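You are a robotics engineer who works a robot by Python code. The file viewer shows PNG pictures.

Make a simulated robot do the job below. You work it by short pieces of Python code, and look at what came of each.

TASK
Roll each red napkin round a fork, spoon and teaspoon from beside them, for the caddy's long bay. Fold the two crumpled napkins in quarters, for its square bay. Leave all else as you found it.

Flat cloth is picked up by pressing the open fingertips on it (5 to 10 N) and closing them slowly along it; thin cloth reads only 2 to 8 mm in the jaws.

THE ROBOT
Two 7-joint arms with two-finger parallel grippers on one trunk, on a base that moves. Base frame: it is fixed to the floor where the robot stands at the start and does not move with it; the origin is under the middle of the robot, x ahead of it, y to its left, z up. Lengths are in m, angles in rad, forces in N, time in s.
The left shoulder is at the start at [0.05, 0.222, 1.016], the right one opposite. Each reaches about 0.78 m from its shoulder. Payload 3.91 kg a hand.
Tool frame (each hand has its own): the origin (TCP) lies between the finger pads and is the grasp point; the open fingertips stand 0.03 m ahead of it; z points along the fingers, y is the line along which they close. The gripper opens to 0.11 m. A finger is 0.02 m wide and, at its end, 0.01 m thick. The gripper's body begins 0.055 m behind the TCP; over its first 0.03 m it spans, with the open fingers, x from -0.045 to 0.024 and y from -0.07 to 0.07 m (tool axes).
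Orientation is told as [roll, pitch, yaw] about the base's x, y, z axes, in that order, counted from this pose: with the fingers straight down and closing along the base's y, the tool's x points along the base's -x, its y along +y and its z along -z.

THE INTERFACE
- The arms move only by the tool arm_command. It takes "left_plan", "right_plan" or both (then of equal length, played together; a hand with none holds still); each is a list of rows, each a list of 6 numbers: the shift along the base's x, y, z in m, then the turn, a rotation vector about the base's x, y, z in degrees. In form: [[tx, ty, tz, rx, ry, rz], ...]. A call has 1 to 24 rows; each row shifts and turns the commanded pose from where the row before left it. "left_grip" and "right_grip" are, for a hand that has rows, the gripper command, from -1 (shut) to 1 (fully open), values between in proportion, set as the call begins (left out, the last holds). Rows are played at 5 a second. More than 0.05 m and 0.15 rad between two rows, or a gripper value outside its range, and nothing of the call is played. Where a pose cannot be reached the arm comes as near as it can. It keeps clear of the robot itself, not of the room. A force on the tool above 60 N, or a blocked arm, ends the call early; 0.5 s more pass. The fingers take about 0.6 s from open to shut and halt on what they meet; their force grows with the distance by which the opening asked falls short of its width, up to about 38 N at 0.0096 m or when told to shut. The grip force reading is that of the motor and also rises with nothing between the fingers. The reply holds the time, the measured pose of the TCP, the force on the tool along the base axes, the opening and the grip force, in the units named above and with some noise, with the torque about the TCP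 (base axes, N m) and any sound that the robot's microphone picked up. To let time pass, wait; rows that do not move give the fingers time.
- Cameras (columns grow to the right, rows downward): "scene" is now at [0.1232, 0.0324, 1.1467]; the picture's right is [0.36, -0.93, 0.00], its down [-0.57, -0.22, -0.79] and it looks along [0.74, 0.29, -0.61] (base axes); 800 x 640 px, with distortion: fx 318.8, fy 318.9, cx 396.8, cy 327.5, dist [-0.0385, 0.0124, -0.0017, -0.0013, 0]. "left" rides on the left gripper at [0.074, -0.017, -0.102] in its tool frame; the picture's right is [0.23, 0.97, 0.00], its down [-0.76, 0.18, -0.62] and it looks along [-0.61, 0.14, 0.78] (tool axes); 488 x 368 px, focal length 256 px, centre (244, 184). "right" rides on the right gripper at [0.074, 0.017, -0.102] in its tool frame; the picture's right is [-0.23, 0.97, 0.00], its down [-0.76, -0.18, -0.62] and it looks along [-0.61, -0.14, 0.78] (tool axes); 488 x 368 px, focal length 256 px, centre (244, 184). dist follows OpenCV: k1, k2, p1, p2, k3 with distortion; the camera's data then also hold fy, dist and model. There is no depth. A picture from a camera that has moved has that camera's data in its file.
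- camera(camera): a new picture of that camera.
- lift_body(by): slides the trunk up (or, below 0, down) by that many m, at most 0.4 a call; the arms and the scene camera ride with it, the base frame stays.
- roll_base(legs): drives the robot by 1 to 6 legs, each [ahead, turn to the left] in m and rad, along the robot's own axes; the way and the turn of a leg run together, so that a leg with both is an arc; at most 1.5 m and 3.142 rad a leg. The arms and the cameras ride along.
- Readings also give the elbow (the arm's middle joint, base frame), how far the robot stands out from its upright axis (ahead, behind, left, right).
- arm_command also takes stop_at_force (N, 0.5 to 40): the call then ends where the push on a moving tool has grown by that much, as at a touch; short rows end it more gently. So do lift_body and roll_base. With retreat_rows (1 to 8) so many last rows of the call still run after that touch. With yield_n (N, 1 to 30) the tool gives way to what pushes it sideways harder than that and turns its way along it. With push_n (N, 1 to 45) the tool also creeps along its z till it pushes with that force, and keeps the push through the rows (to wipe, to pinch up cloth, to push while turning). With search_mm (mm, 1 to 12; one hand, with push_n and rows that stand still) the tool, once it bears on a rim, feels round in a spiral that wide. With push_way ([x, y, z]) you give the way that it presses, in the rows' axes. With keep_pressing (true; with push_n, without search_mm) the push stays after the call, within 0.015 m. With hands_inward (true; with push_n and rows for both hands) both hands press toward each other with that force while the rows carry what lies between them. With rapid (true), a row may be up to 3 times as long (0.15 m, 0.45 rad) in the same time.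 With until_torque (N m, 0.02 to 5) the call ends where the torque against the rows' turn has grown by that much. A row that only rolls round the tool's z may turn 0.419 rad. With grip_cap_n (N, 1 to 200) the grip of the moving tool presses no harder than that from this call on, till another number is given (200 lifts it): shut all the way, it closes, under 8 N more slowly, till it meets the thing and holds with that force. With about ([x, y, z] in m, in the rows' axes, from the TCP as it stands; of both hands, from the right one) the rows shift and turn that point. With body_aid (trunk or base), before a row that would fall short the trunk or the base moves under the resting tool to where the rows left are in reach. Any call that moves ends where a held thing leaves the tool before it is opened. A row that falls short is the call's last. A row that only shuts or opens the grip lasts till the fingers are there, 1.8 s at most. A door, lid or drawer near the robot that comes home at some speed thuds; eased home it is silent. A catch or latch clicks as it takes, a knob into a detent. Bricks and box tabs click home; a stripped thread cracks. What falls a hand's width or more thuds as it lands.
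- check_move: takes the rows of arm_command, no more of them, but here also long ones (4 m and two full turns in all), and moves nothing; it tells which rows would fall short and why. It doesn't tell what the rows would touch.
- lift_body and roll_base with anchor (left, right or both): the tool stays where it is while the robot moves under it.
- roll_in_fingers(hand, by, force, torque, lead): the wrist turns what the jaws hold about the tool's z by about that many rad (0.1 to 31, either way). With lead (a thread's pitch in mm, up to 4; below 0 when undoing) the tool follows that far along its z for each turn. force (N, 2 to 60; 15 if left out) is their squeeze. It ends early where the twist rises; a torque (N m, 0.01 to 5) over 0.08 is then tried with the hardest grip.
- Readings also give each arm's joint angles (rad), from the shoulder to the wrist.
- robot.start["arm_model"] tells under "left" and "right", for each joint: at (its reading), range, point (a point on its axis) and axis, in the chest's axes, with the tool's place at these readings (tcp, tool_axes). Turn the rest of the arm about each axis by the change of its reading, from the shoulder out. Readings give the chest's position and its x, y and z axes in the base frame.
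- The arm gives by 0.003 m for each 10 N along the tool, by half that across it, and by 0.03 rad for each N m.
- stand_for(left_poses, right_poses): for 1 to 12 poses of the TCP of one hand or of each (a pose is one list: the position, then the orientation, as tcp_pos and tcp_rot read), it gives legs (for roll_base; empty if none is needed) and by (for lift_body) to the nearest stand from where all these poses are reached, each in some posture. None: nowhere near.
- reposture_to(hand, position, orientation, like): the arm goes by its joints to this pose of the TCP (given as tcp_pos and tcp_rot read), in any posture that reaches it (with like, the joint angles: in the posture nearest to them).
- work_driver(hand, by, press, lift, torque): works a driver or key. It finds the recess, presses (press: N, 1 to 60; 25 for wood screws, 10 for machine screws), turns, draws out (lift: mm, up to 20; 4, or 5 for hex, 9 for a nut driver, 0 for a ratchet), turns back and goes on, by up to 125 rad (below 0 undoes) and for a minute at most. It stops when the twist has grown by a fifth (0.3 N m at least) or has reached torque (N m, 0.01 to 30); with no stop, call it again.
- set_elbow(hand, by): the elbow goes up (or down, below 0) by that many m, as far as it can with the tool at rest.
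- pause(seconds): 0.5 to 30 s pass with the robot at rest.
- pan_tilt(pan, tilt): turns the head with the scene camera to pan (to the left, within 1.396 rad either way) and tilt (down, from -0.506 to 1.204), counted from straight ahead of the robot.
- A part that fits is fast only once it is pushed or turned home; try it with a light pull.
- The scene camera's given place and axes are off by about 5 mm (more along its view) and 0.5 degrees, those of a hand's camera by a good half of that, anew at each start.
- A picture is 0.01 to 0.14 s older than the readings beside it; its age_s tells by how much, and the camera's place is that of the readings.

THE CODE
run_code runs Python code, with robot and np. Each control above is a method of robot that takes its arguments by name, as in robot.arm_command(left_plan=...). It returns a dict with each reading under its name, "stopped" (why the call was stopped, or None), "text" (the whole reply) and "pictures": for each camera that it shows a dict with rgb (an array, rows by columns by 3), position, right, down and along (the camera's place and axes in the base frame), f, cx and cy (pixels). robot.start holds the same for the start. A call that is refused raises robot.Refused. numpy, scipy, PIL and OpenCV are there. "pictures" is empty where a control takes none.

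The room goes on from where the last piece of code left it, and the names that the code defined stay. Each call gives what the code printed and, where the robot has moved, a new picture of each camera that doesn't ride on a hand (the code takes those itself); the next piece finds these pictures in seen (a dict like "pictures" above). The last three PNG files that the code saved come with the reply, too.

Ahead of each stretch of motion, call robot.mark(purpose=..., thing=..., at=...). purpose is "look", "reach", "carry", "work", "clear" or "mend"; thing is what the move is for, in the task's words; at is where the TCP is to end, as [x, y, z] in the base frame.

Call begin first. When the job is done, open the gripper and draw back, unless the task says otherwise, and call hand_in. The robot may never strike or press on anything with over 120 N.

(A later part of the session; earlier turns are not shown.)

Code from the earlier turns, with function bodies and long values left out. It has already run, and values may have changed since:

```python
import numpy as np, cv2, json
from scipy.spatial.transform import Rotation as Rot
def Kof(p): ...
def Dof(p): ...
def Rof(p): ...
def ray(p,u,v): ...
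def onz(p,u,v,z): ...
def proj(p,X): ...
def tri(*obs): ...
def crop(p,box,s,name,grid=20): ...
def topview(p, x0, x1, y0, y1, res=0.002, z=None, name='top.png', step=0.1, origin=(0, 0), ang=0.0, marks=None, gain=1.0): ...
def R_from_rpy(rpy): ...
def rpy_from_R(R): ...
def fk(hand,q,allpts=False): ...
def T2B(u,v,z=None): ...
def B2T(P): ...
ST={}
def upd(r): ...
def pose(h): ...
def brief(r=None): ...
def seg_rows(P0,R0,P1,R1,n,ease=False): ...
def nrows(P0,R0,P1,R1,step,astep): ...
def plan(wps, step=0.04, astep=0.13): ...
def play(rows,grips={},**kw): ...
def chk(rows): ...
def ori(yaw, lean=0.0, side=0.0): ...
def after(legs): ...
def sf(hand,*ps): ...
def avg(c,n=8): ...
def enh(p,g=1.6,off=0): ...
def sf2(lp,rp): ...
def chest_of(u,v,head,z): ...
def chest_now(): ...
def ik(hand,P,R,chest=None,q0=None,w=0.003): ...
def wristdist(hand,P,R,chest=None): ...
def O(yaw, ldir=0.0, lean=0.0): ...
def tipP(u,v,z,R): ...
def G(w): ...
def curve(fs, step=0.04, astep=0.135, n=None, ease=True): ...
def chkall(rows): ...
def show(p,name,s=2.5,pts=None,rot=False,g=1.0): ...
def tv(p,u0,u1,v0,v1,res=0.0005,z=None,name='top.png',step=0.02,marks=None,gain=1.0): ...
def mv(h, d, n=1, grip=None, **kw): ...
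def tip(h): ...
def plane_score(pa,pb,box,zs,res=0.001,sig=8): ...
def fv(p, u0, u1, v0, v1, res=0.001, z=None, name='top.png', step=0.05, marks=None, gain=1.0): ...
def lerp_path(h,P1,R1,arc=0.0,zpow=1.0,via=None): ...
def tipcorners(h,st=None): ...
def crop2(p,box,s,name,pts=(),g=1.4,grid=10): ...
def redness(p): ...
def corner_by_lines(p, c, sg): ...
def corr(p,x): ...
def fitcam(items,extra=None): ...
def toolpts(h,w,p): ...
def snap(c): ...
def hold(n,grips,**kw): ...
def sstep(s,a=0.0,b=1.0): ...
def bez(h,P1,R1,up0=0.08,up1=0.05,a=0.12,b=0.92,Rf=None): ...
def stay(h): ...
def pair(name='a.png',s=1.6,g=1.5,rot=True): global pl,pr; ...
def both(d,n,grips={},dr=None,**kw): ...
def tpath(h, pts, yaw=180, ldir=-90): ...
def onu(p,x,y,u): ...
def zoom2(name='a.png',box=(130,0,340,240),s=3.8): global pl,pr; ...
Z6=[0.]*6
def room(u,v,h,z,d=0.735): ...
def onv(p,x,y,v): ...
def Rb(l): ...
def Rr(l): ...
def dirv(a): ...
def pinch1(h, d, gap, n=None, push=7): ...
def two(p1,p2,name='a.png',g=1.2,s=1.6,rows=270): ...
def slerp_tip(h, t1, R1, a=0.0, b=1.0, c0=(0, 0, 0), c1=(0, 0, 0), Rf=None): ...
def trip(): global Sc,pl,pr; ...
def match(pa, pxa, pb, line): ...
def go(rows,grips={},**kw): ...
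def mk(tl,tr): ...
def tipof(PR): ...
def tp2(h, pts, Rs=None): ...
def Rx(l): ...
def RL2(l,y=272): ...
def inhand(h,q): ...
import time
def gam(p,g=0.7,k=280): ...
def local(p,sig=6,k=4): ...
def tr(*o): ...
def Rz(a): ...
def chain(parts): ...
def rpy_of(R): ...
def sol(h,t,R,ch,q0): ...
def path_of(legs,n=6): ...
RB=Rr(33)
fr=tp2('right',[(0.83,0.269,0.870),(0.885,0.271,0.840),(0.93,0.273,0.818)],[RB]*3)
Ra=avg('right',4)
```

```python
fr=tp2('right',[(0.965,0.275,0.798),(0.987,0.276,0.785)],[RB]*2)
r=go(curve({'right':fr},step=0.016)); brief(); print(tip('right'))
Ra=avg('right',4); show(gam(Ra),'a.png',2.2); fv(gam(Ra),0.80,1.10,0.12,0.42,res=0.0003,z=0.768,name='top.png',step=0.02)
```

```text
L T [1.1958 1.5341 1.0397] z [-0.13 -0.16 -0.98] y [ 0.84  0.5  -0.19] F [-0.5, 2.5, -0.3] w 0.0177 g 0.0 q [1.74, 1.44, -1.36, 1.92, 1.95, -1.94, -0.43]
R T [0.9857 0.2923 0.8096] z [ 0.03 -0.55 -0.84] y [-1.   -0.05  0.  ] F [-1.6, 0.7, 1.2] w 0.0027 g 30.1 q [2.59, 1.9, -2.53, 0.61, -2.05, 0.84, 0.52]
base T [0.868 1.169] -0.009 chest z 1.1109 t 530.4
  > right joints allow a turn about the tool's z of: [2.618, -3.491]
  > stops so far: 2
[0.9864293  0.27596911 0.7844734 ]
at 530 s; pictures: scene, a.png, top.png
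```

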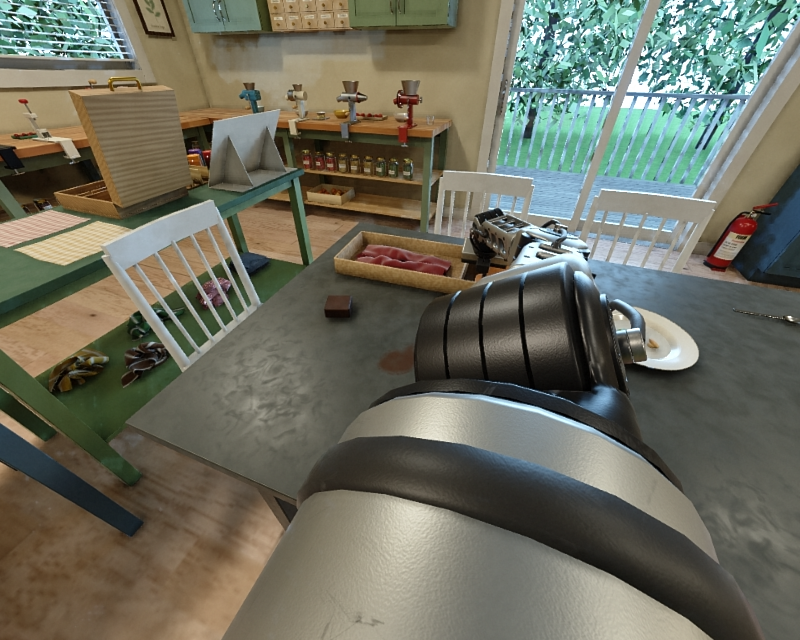

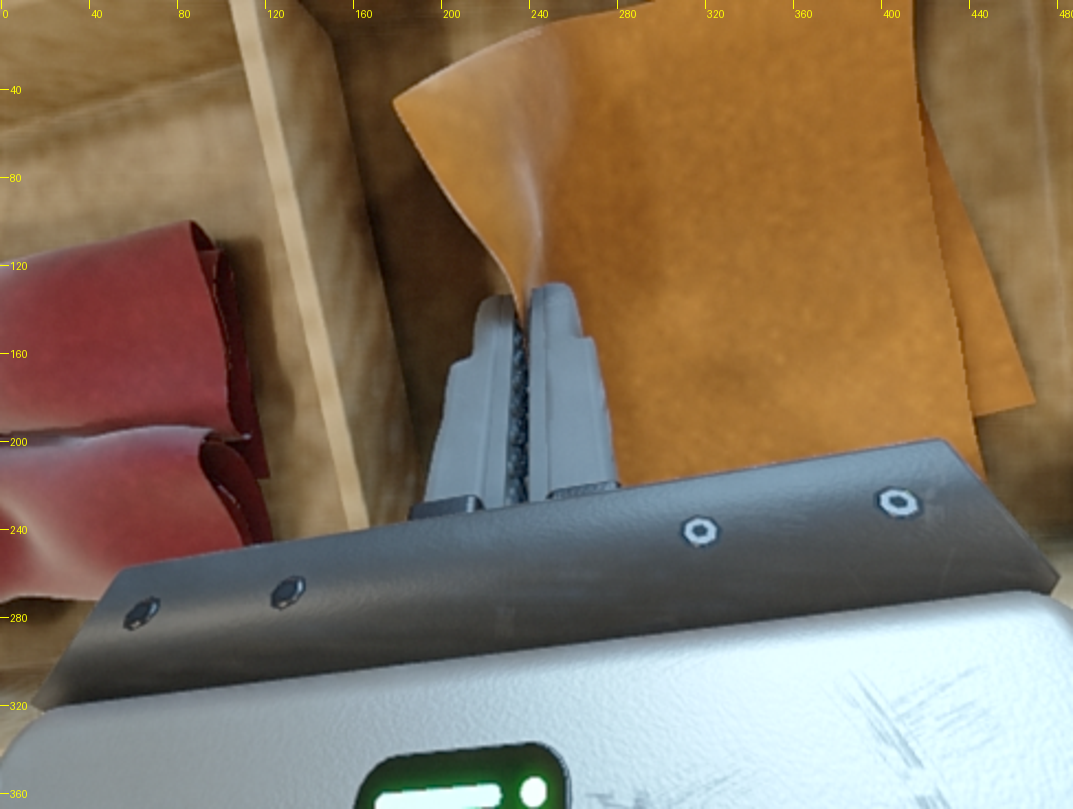

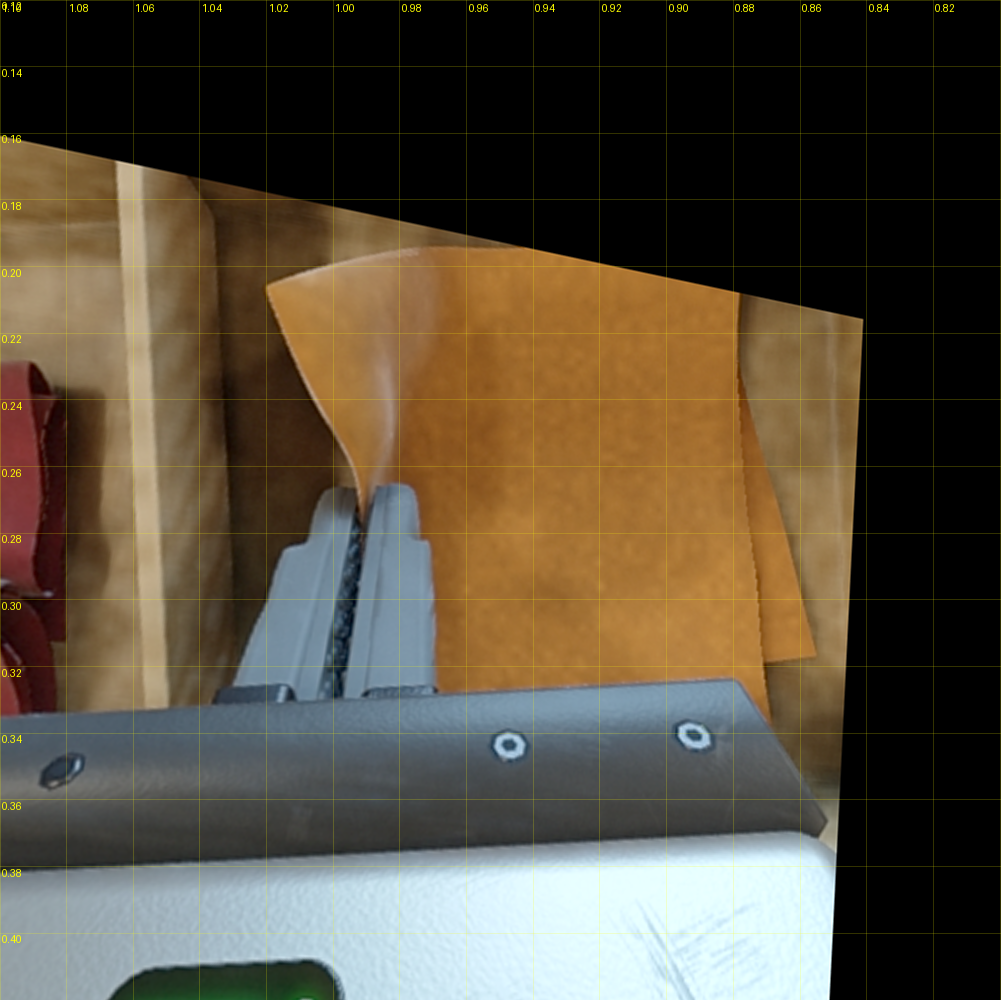

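```python
robot.mark(purpose='clear',thing='folded orange napkin in the square bay',at=[float(x) for x in tipP(0.95,0.31,0.90,RB)])
r=hold(2,{'right':G(0.02)})
fr=tp2('right',[(1.002,0.277,0.788),(1.006,0.282,0.812),(0.99,0.295,0.86),(0.95,0.315,0.90)],[RB]*4)
rows=chain([({'right':lambda s:fr(0.5*s)},dict(n=4,ease=False)),({'right':lambda s:fr(0.5+0.5*s)},dict(step=0.03))])
r=go(rows); brief(); time.sleep(0.5)
Ra=avg('right',4); show(gam(Ra),'a.png',2.2); fv(gam(Ra),0.80,1.10,0.12,0.42,res=0.0003,z=0.770,name='top.png',step=0.02)
```

```text
L T [1.196  1.534  1.0401] z [-0.13 -0.16 -0.98] y [ 0.84  0.5  -0.19] F [-0.4, 1.9, -0.2] w 0.0177 g 0.1 q [1.74, 1.44, -1.36, 1.92, 1.95, -1.94, -0.43]
R T [0.9477 0.3314 0.926 ] z [ 0.03 -0.55 -0.84] y [-1.   -0.05 -0.  ] F [0.6, 1.2, 0.4] w 0.0198 g 0.0 q [2.18, 2.11, -1.72, 1.17, -2.3, 1.29, 0.55]
base T [0.868 1.169] -0.009 chest z 1.1111 t 533.6
  > right joints allow a turn about the tool's z of: [2.793, -3.665]
  > stops so far: 2
at 534 s; pictures: scene, a.png, top.png
```

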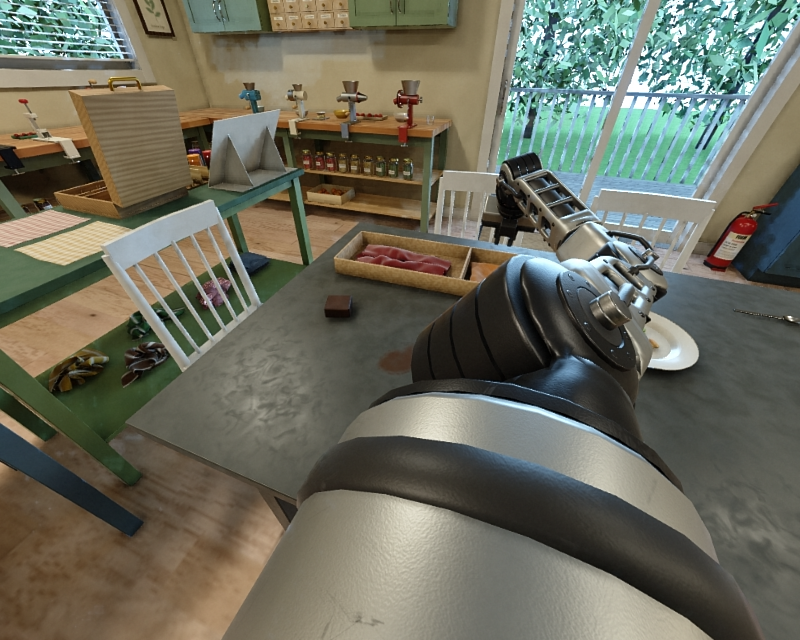

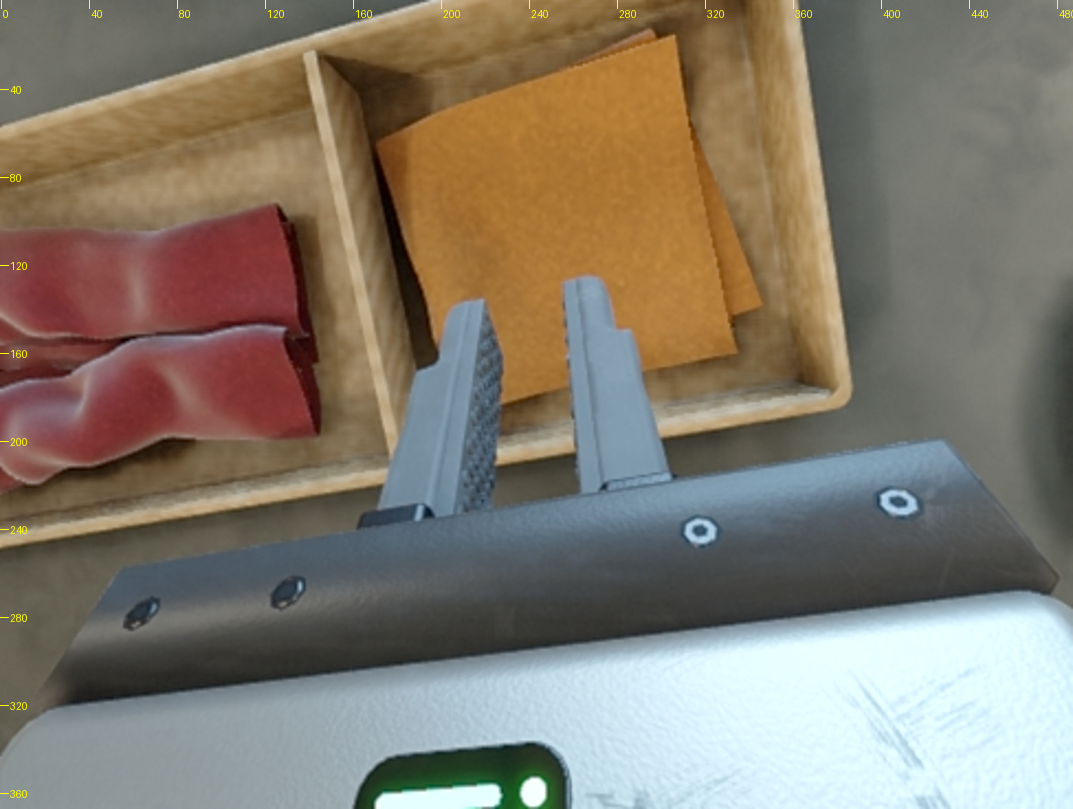

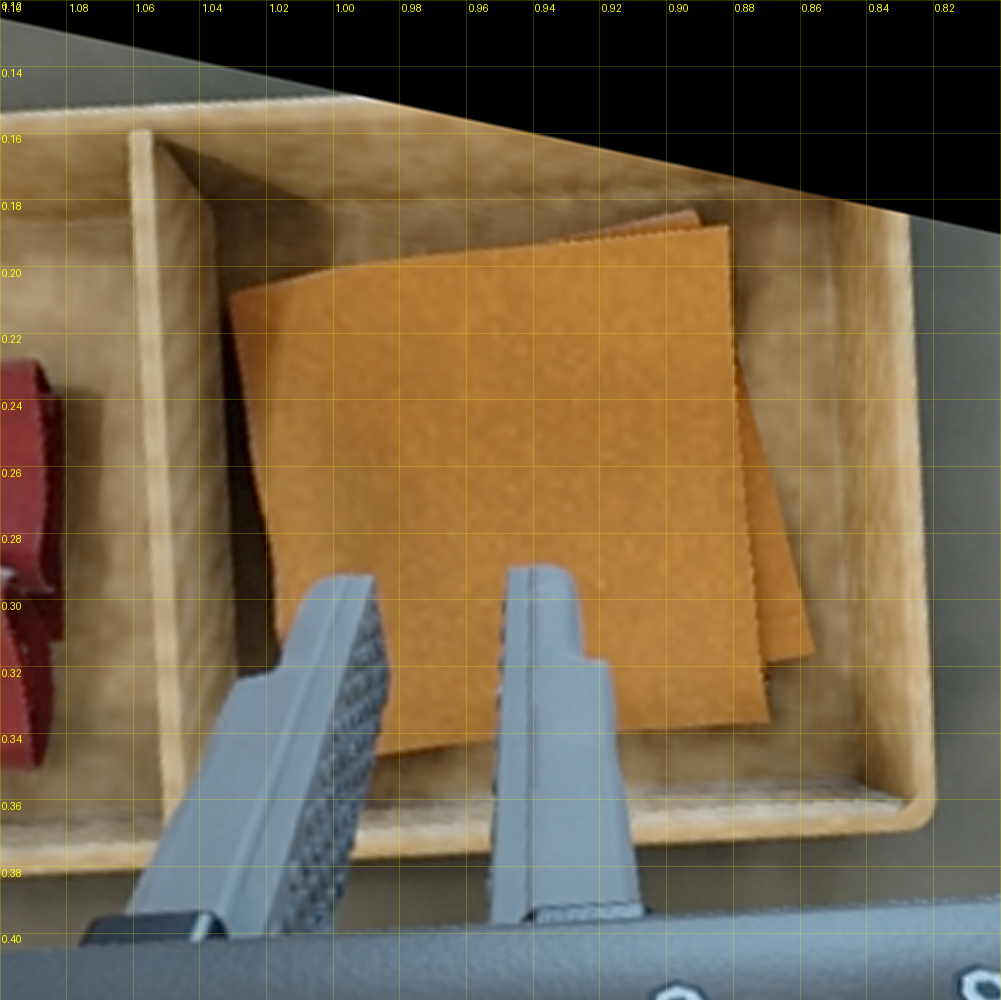

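```python
WV=O(97.8,-82.2,0); WL=O(97.8,-82.2,32)
def seq(*poses):
    P0,R0=pose('right'); out=[]
    for t,R in poses:
        P=tipP(*t,R); out.append([float(x) for x in list(P-P0)+list(np.degrees(Rot.from_matrix(R@R0.T).as_rotvec()))]); P0,R0=P,R
    return out
S=seq(((0.88,0.48,0.90),O(95,-85,20)),((0.81,0.66,0.87),O(97.8,-82.2,8)),((0.80,0.683,0.763),WV),((0.815,0.685,0.768),WL),((0.815,0.68,0.85),WL),((0.80,0.60,0.95),WL),((0.78,0.28,0.92),RB))
print(robot.check_move(right_plan=S)['text'])
ch=chest_now()
for t,R in [((0.80,0.683,0.763),WV),((0.815,0.685,0.768),WL),((0.815,0.66,0.90),WL)]:
    for s in ([0.6,2.1,-1.5,2.3,-2.0,1.2,1],[1.5,2.3,-1.5,2.3,-2.3,1.5,1],[0.6,2.1,-1.5,2.3,0,-1.2,0]):
        q,e,w,el=sol('right',t,R,ch,np.array(s)); print(t,round(e,4),q.round(2),round(w,3),el.round(2))
```

```text
right hand would fall short: row 5, 6 (row 5: joint 2, 4 at its end (1 is at the shoulder); short by 0.042 m and 0.0 rad; another posture of the arm reaches the last pose; with body_aid the robot looks for a place from which the rows are in reach)
(0.8, 0.683, 0.763) 0.0003 [ 0.37  2.25 -2.15  2.16 -1.93 -0.1   1.43] 0.312 [0.84 0.7  1.27]
(0.8, 0.683, 0.763) 0.0004 [ 0.41  2.26 -2.16  2.16 -2.09 -0.07  1.58] 0.312 [0.83 0.71 1.27]
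(0.8, 0.683, 0.763) 0.0001 [ 0.5   2.3  -2.19  2.16 -0.26  0.04 -0.29] 0.312 [0.81 0.71 1.27]
(0.815, 0.685, 0.768) 0.048 [ 1.03  2.54 -2.34  2.42 -2.83  0.74  2.01] 0.241 [0.7  0.77 1.22]
(0.815, 0.685, 0.768) 0.048 [ 1.03  2.54 -2.34  2.42 -2.83  0.74  2.01] 0.241 [0.7  0.77 1.22]
(0.815, 0.685, 0.768) 0.0001 [ 0.16  1.91 -2.22  2.43 -0.62 -1.2   0.2 ] 0.241 [0.88 0.66 1.19]
(0.815, 0.66, 0.9) 0.0765 [ 0.31  2.54 -1.88  2.48 -2.83  0.52  2.46] 0.205 [0.83 0.76 1.33]
(0.815, 0.66, 0.9) 0.0765 [ 0.31  2.54 -1.88  2.48 -2.83  0.52  2.46] 0.205 [0.83 0.76 1.33]
(0.815, 0.66, 0.9) 0.0174 [-0.07  2.54 -2.19  2.48 -1.23 -0.77  0.68] 0.205 [0.91 0.76 1.35]
at 534 s; pictures: scene
```

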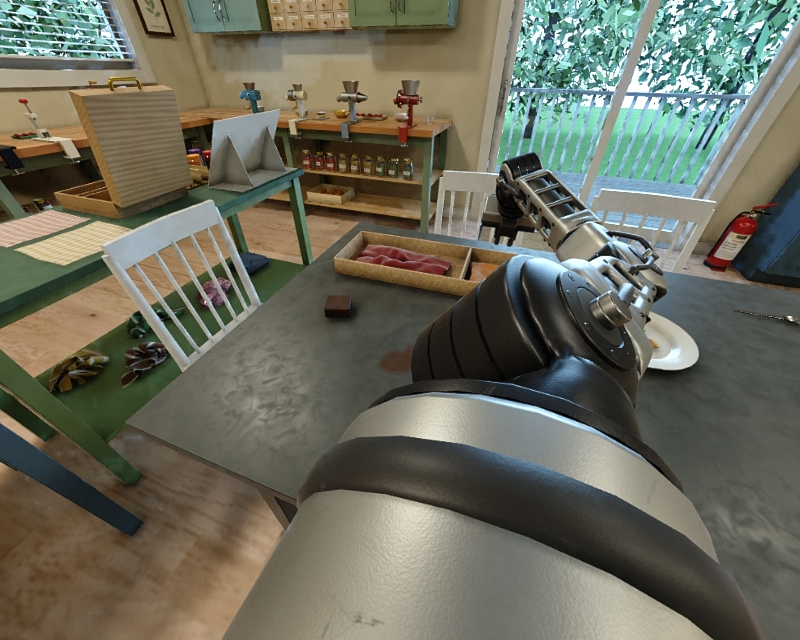

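```python
robot.mark(purpose='reach',thing='spine of the folded white napkin',at=[float(x) for x in tipP(0.80,0.683,0.763,WV)])
fr=slerp_tip('right',(0.835,0.635,0.865),O(97.8,-82.2,14))
r=go(curve({'right':fr},step=0.04),{'right':G(0.036)}); brief()
r=upd(robot.roll_base(legs=[[-0.28,0.0]],anchor='right')); brief(); print(tip('right'),B2T(ST['right_elbow']))
Ra=avg('right',8); show(gam(Ra,0.9,270),'a.png',2.2); fv(gam(Ra,0.9,270),0.72,1.00,0.55,0.83,res=0.0003,z=0.768,name='top.png',step=0.02)
```

```text
NOT PLAYED: right hand would fall short: row 8 (row 8: joint 2 at its end (1 is at the shoulder); short by 0.011 m and 0.017 rad; another posture of the arm reaches the last pose; with body_aid the robot looks for a place from which the rows are in reach)
L T [1.196  1.534  1.0401] z [-0.13 -0.16 -0.98] y [ 0.84  0.5  -0.19] F [-0.4, 1.9, -0.2] w 0.0177 g 0.1 q [1.74, 1.44, -1.36, 1.92, 1.95, -1.94, -0.43]
R T [0.9477 0.3314 0.926 ] z [ 0.03 -0.55 -0.84] y [-1.   -0.05 -0.  ] F [0.6, 1.2, 0.4] w 0.0198 g 0.0 q [2.18, 2.11, -1.72, 1.17, -2.3, 1.29, 0.55]
base T [0.868 1.169] -0.009 chest z 1.1111 t 533.6
  > right joints allow a turn about the tool's z of: [2.793, -3.665]
  > stops so far: 2
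L T [0.9655 1.5359 1.0401] z [-0.13 -0.16 -0.98] y [ 0.84  0.5  -0.19] F [-2.0, 3.5, -2.6] w 0.0177 g 0.0 q [1.74, 1.44, -1.36, 1.92, 1.94, -1.94, -0.43]
R T [0.942  0.3308 0.9252] z [ 0.03 -0.55 -0.84] y [-1.   -0.05 -0.  ] F [0.3, -0.3, -0.6] w 0.0198 g 0.1 q [1.87, 1.33, -2.3, 0.56, -1.58, 0.98, 0.84]
base T [0.635 1.169] -0.015 chest z 1.1115 t 538.7
  > stops so far: 2
  > cut short: leg 1
[0.94281276 0.31438382 0.90007349] [0.76150149 0.66074843 1.124     ]
at 539 s; pictures: scene, a.png, top.png
```

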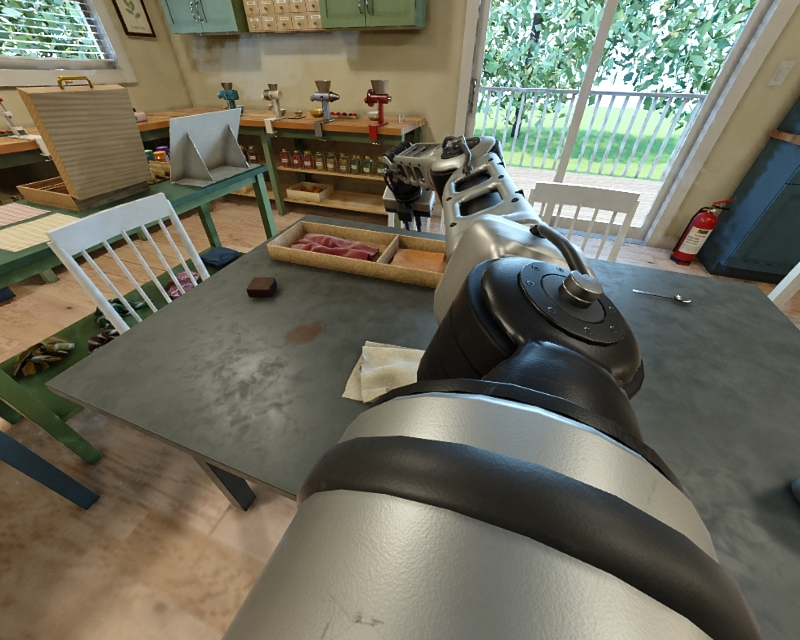

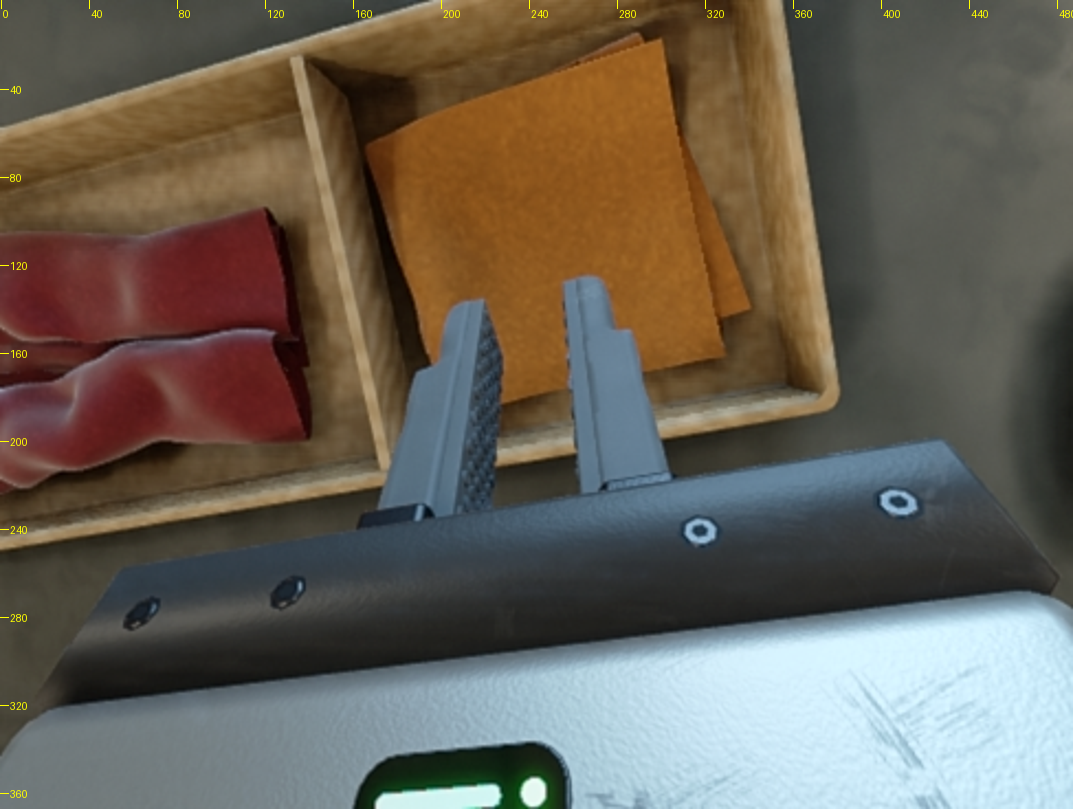

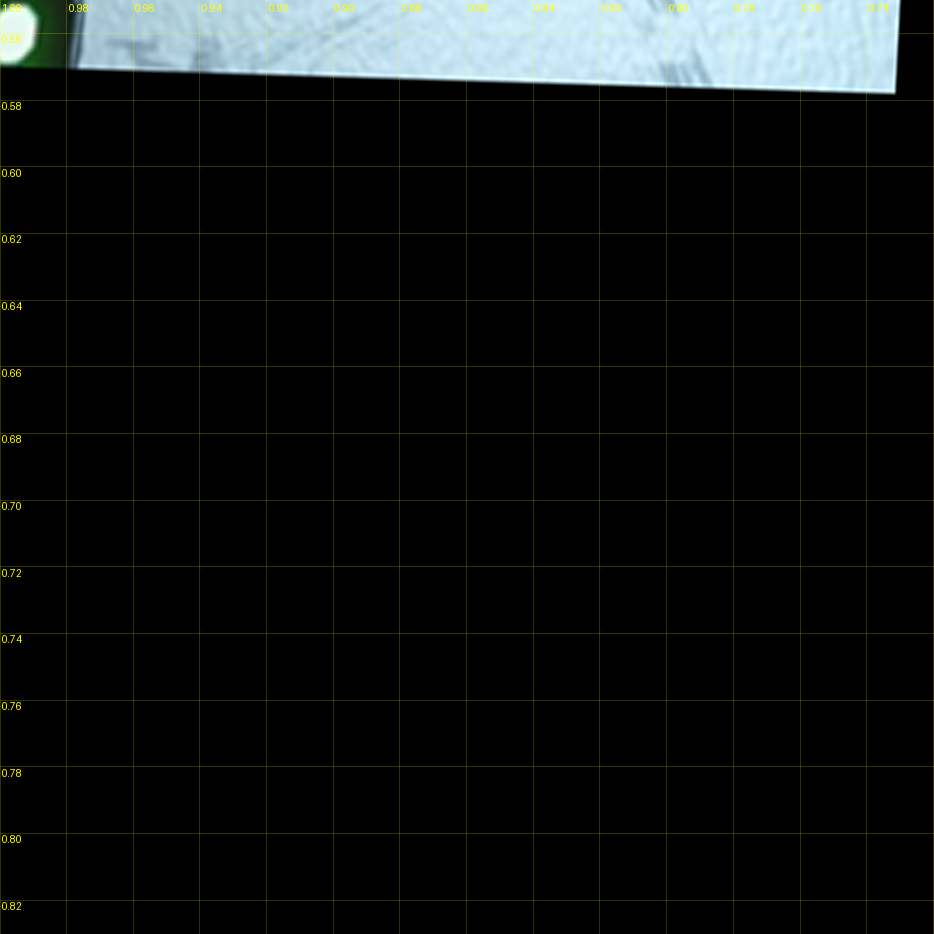

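```python
S=seq(((0.88,0.50,0.89),O(95,-85,20)),((0.82,0.66,0.86),O(97.8,-82.2,12)),((0.80,0.683,0.763),WV),((0.815,0.685,0.768),WL),((0.835,0.675,0.82),WL),((0.86,0.65,0.88),WL),((0.86,0.58,0.93),WL),((0.82,0.40,0.96),RB))
print(robot.check_move(right_plan=S)['text'])
S=seq(((0.88,0.50,0.89),O(95,-85,20)),((0.82,0.66,0.86),O(97.8,-82.2,12)),((0.80,0.683,0.763),WV),((0.815,0.685,0.768),WL),((0.845,0.67,0.81),WL),((0.875,0.63,0.87),WL),((0.87,0.56,0.93),WL),((0.82,0.40,0.96),RB))
print(robot.check_move(right_plan=S)['text'])
for t in [(0.815,0.685,0.768),(0.835,0.675,0.82),(0.86,0.65,0.88),(0.845,0.67,0.81),(0.875,0.63,0.87)]: print(round(wristdist('right',tipP(*t,WL),WL),3))
```

```text
every row is in reach
every row is in reach
0.246
0.235
0.249
0.248
0.276
at 539 s; pictures: scene
```

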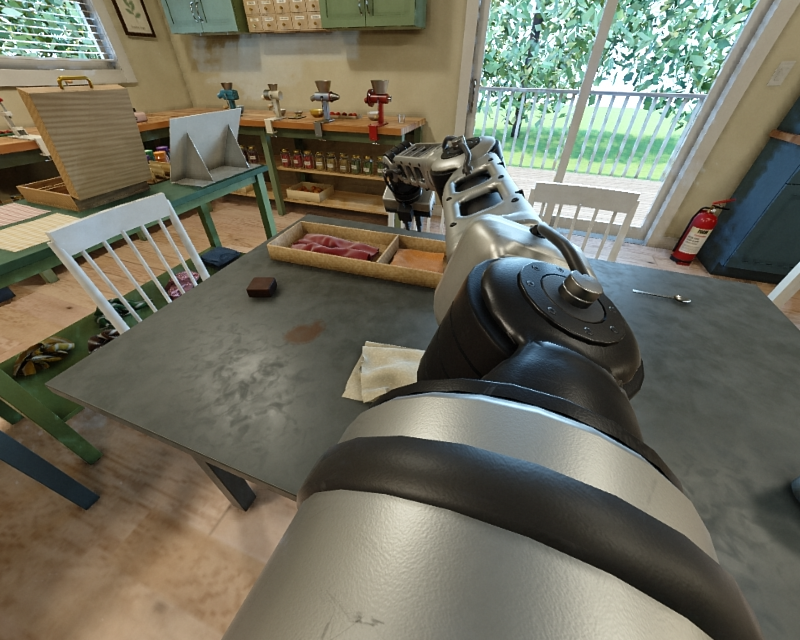

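```python
fr=slerp_tip('right',(0.805,0.678,0.84),O(97.8,-82.2,8),c1=(0.01,-0.03,0.03))
r=go(curve({'right':fr},step=0.04),{'right':G(0.036)}); brief()
if r:
    Ra=avg('right',8); show(gam(Ra,0.9,270),'a.png',2.2); fv(gam(Ra,0.9,270),0.72,1.00,0.55,0.83,res=0.0003,z=0.768,name='top.png',step=0.02)
```

```text
L T [0.9655 1.5359 1.0402] z [-0.13 -0.16 -0.98] y [ 0.84  0.5  -0.19] F [-1.6, 2.7, -3.0] w 0.0177 g 0.0 q [1.74, 1.44, -1.36, 1.92, 1.94, -1.94, -0.43]
R T [0.8045 0.6829 0.8695] z [ 0.02 -0.14 -0.99] y [-0.99 -0.14  0.  ] F [0.1, -1.9, 1.6] w 0.0357 g 0.1 q [1.94, 2.27, -1.97, 2.31, -1.96, 1.64, 1.49]
base T [0.635 1.169] -0.015 chest z 1.1123 t 541.3
  > right joints allow a turn about the tool's z of: [1.745, -4.538]
  > stops so far: 2
at 541 s; pictures: scene, a.png, top.png
```

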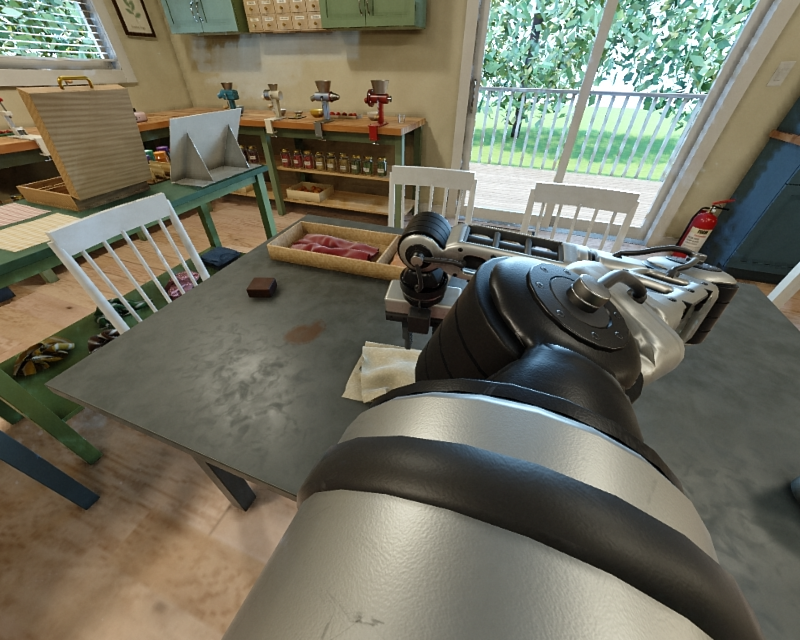

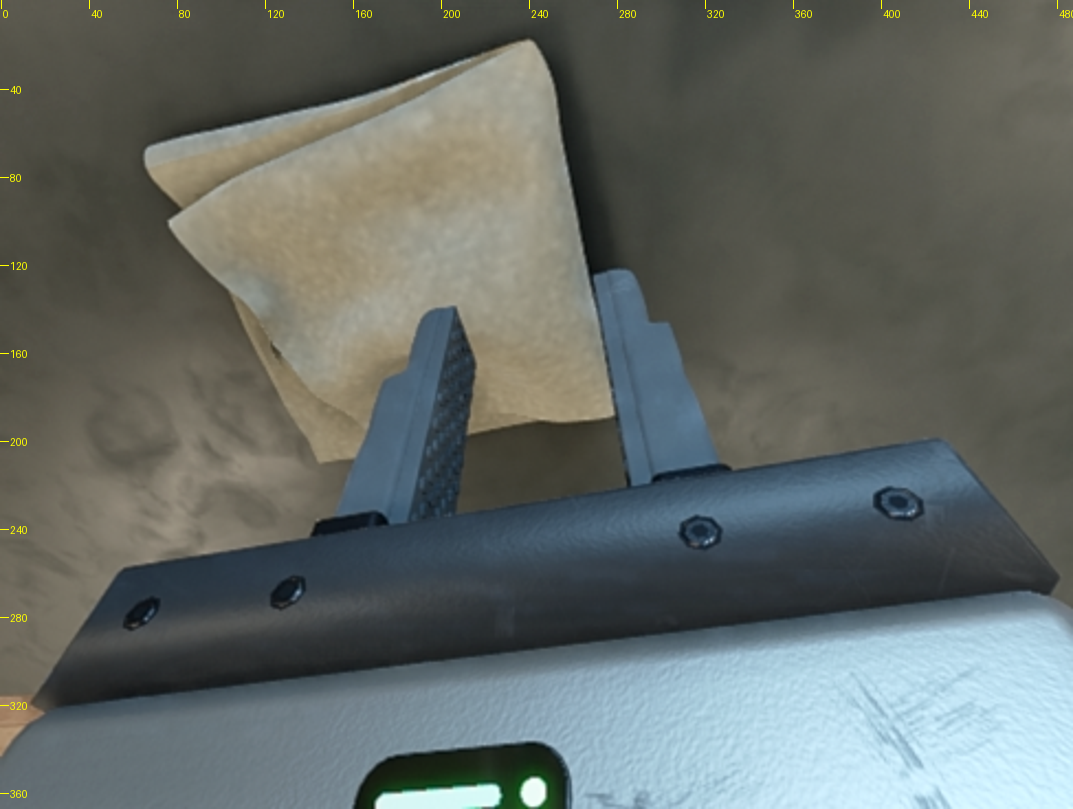

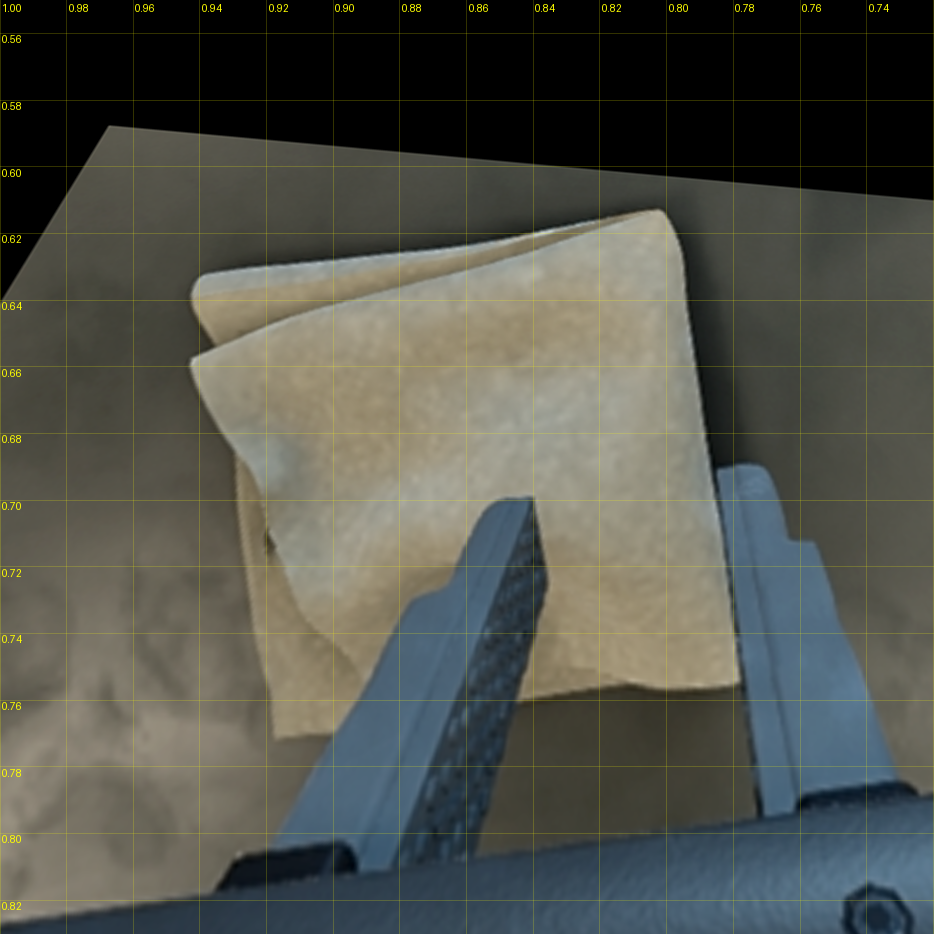

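```python
fr=slerp_tip('right',(0.801,0.6865,0.7655),WV,b=0.7,c1=(0,0,0.03))
r=go(curve({'right':fr},step=0.022))
if r:
    print(tip('right'),ST['right_ft_force'])
    robot.mark(purpose='work',thing='white napkin: pinch its spine',at=[float(x) for x in tipP(0.812,0.688,0.762,WV)])
    r=play({'right':[Z6]*3},push_n=7,push_way=[0,0,-1]); print(tip('right'),ST['right_ft_force'])
    r=mv('right',dirv(7.8)*0.0095,5,grip=G(0.017),push_n=7,push_way=[0,0,-1],grip_cap_n=7.5)
    brief(); print(tip('right'))
    Ra=avg('right',6); show(gam(Ra,0.8,290),'a.png',2.2)
```

```text
[0.80104119 0.68617272 0.76480019] [-0.1, -0.7, 3.8]
[0.80092216 0.68609635 0.76310019] [-1.4, -0.9, 2.6]
L T [0.9652 1.5363 1.0398] z [-0.13 -0.16 -0.98] y [ 0.84  0.5  -0.19] F [-1.4, 2.6, -2.3] w 0.0177 g 0.1 q [1.74, 1.44, -1.36, 1.92, 1.94, -1.94, -0.43]
R T [0.811  0.6877 0.7921] z [ 0.01 -0.   -1.  ] y [-0.99 -0.14 -0.01] F [-1.4, -2.8, 7.1] w 0.0159 g 1.7 q [1.98, 2.23, -2.25, 2.13, -1.97, 1.41, 1.44]
base T [0.635 1.169] -0.015 chest z 1.112 t 545.1
  > right joints allow a turn about the tool's z of: [1.745, -4.538]
  > stops so far: 2
[0.81126891 0.6876883  0.76210127]
at 545 s; pictures: scene, a.png
```

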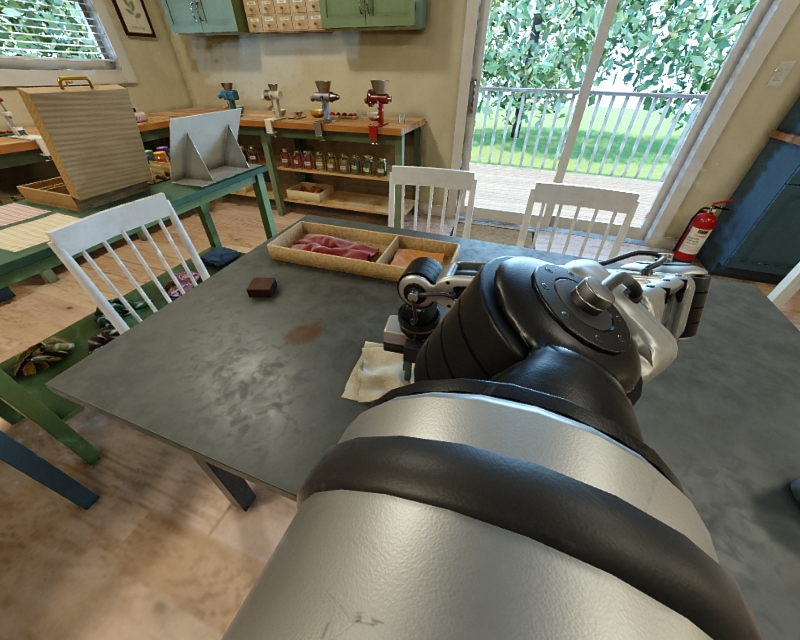

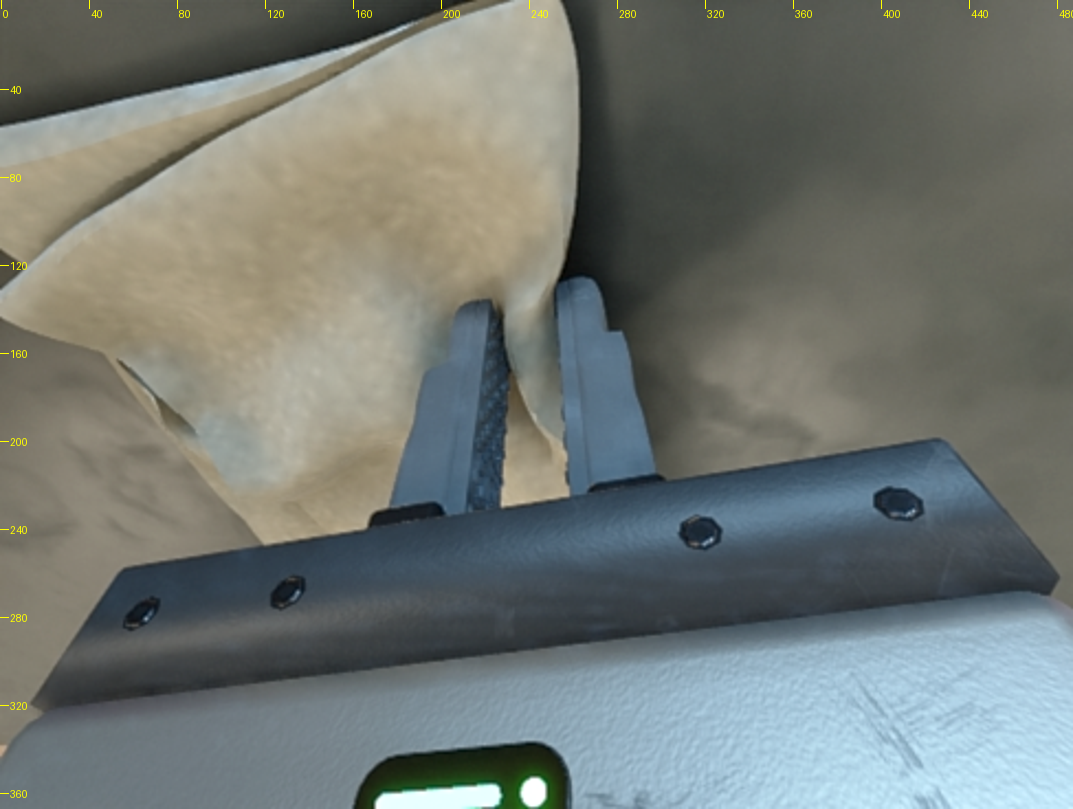

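```python
t0=tip('right'); ee2=dirv(97.8); piv=t0+0.01*ee2
def fr(s):
    l=32*s; R=O(97.8,-82.2,l); a=np.radians(l)
    t=piv-0.01*np.cos(a)*ee2+np.array([0,0,0.01*np.sin(a)+0.0005*min(1,3*s)])
    return tipP(*t,R),R
r=go(curve({'right':fr},astep=0.11))
if r:
    print(tip('right'),ST['right_ft_force'])
    p0=snap('right')
    r=mv('right',dirv(7.8)*0.004,4,grip=-1,grip_cap_n=34)
    brief(); print(tip('right'))
    pr=snap('right'); two(gam(p0,0.8,290),gam(pr,0.8,290),'a.png',g=1,s=1.5,rows=280)
```

```text
[0.81121589 0.68907434 0.76736663] [0.7, -0.1, 2.8]
L T [0.9652 1.5362 1.0401] z [-0.13 -0.16 -0.98] y [ 0.84  0.5  -0.19] F [-1.3, 2.4, -1.8] w 0.0177 g 0.0 q [1.74, 1.44, -1.36, 1.92, 1.94, -1.94, -0.43]
R T [0.812  0.7055 0.7927] z [ 0.06 -0.53 -0.85] y [-0.99 -0.13  0.  ] F [-1.3, -1.0, 7.1] w 0.0023 g 38.1 q [1.59, 1.9, -2.37, 2.42, -2.69, 1.43, 2.26]
base T [0.635 1.169] -0.015 chest z 1.1117 t 548.7
  > right joints allow a turn about the tool's z of: [0.873, -5.411]
  > stops so far: 2
[0.81395333 0.68963394 0.76731447]
at 549 s; pictures: scene, a.png
```

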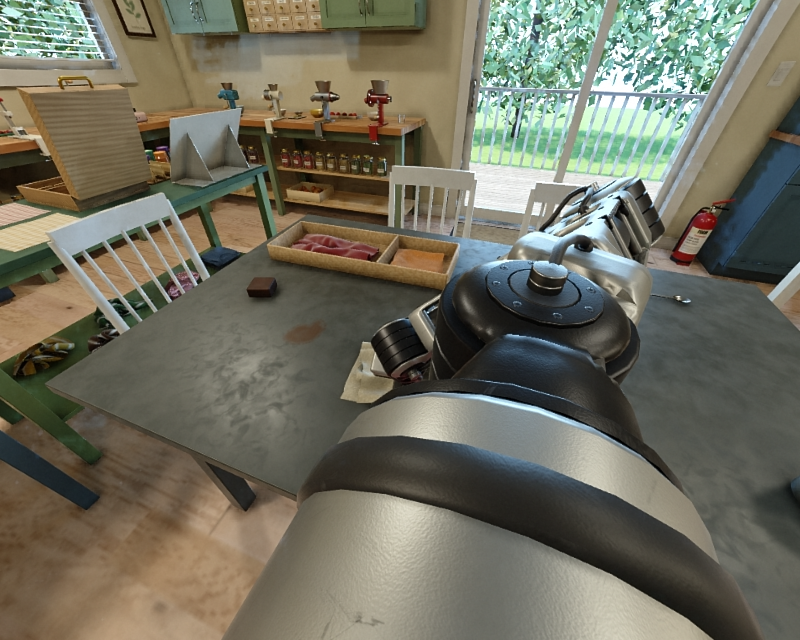

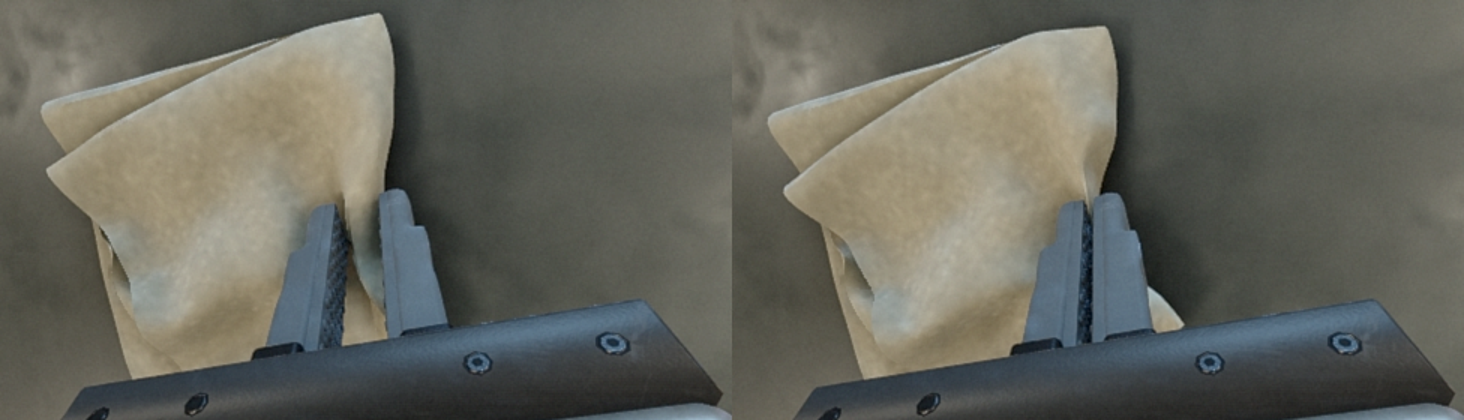

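```python
robot.mark(purpose='carry',thing='folded white napkin to the square bay',at=[float(x) for x in tipP(0.90,0.55,0.98,RB)])
fr=tp2('right',[(0.835,0.683,0.805),(0.87,0.655,0.865),(0.895,0.61,0.925),(0.90,0.55,0.98)],[WL,WL,O(95,-85,32),RB])
r=go(curve({'right':fr},step=0.022),{'right':-1},grip_cap_n=200)
brief(); time.sleep(1.5)
Ra=avg('right',6); Sa=avg('scene',10); show(gam(Ra,0.8,290),'a.png',2.2)
c=proj(Sa,T2B(0.90,0.55,0.92))[0].astype(int); crop(gam(Sa,0.8,290),(c[0]-70,c[1]-70,c[0]+70,c[1]+70),7,'s.png',grid=10)
```

```text
L T [0.9655 1.5359 1.0401] z [-0.13 -0.16 -0.98] y [ 0.84  0.5  -0.19] F [-1.8, 1.9, -1.2] w 0.0177 g 0.0 q [1.74, 1.44, -1.36, 1.92, 1.94, -1.94, -0.43]
R T [0.8992 0.5662 1.004 ] z [ 0.03 -0.54 -0.84] y [-1.   -0.05 -0.  ] F [1.4, 1.4, 0.5] w 0.0023 g 37.7 q [1.74, 1.86, -1.52, 1.98, -2.11, 1.78, 1.51]
base T [0.635 1.169] -0.015 chest z 1.1118 t 552.0
  > right joints allow a turn about the tool's z of: [1.571, -4.538]
  > stops so far: 2
at 553 s; pictures: scene, a.png, s.png
```

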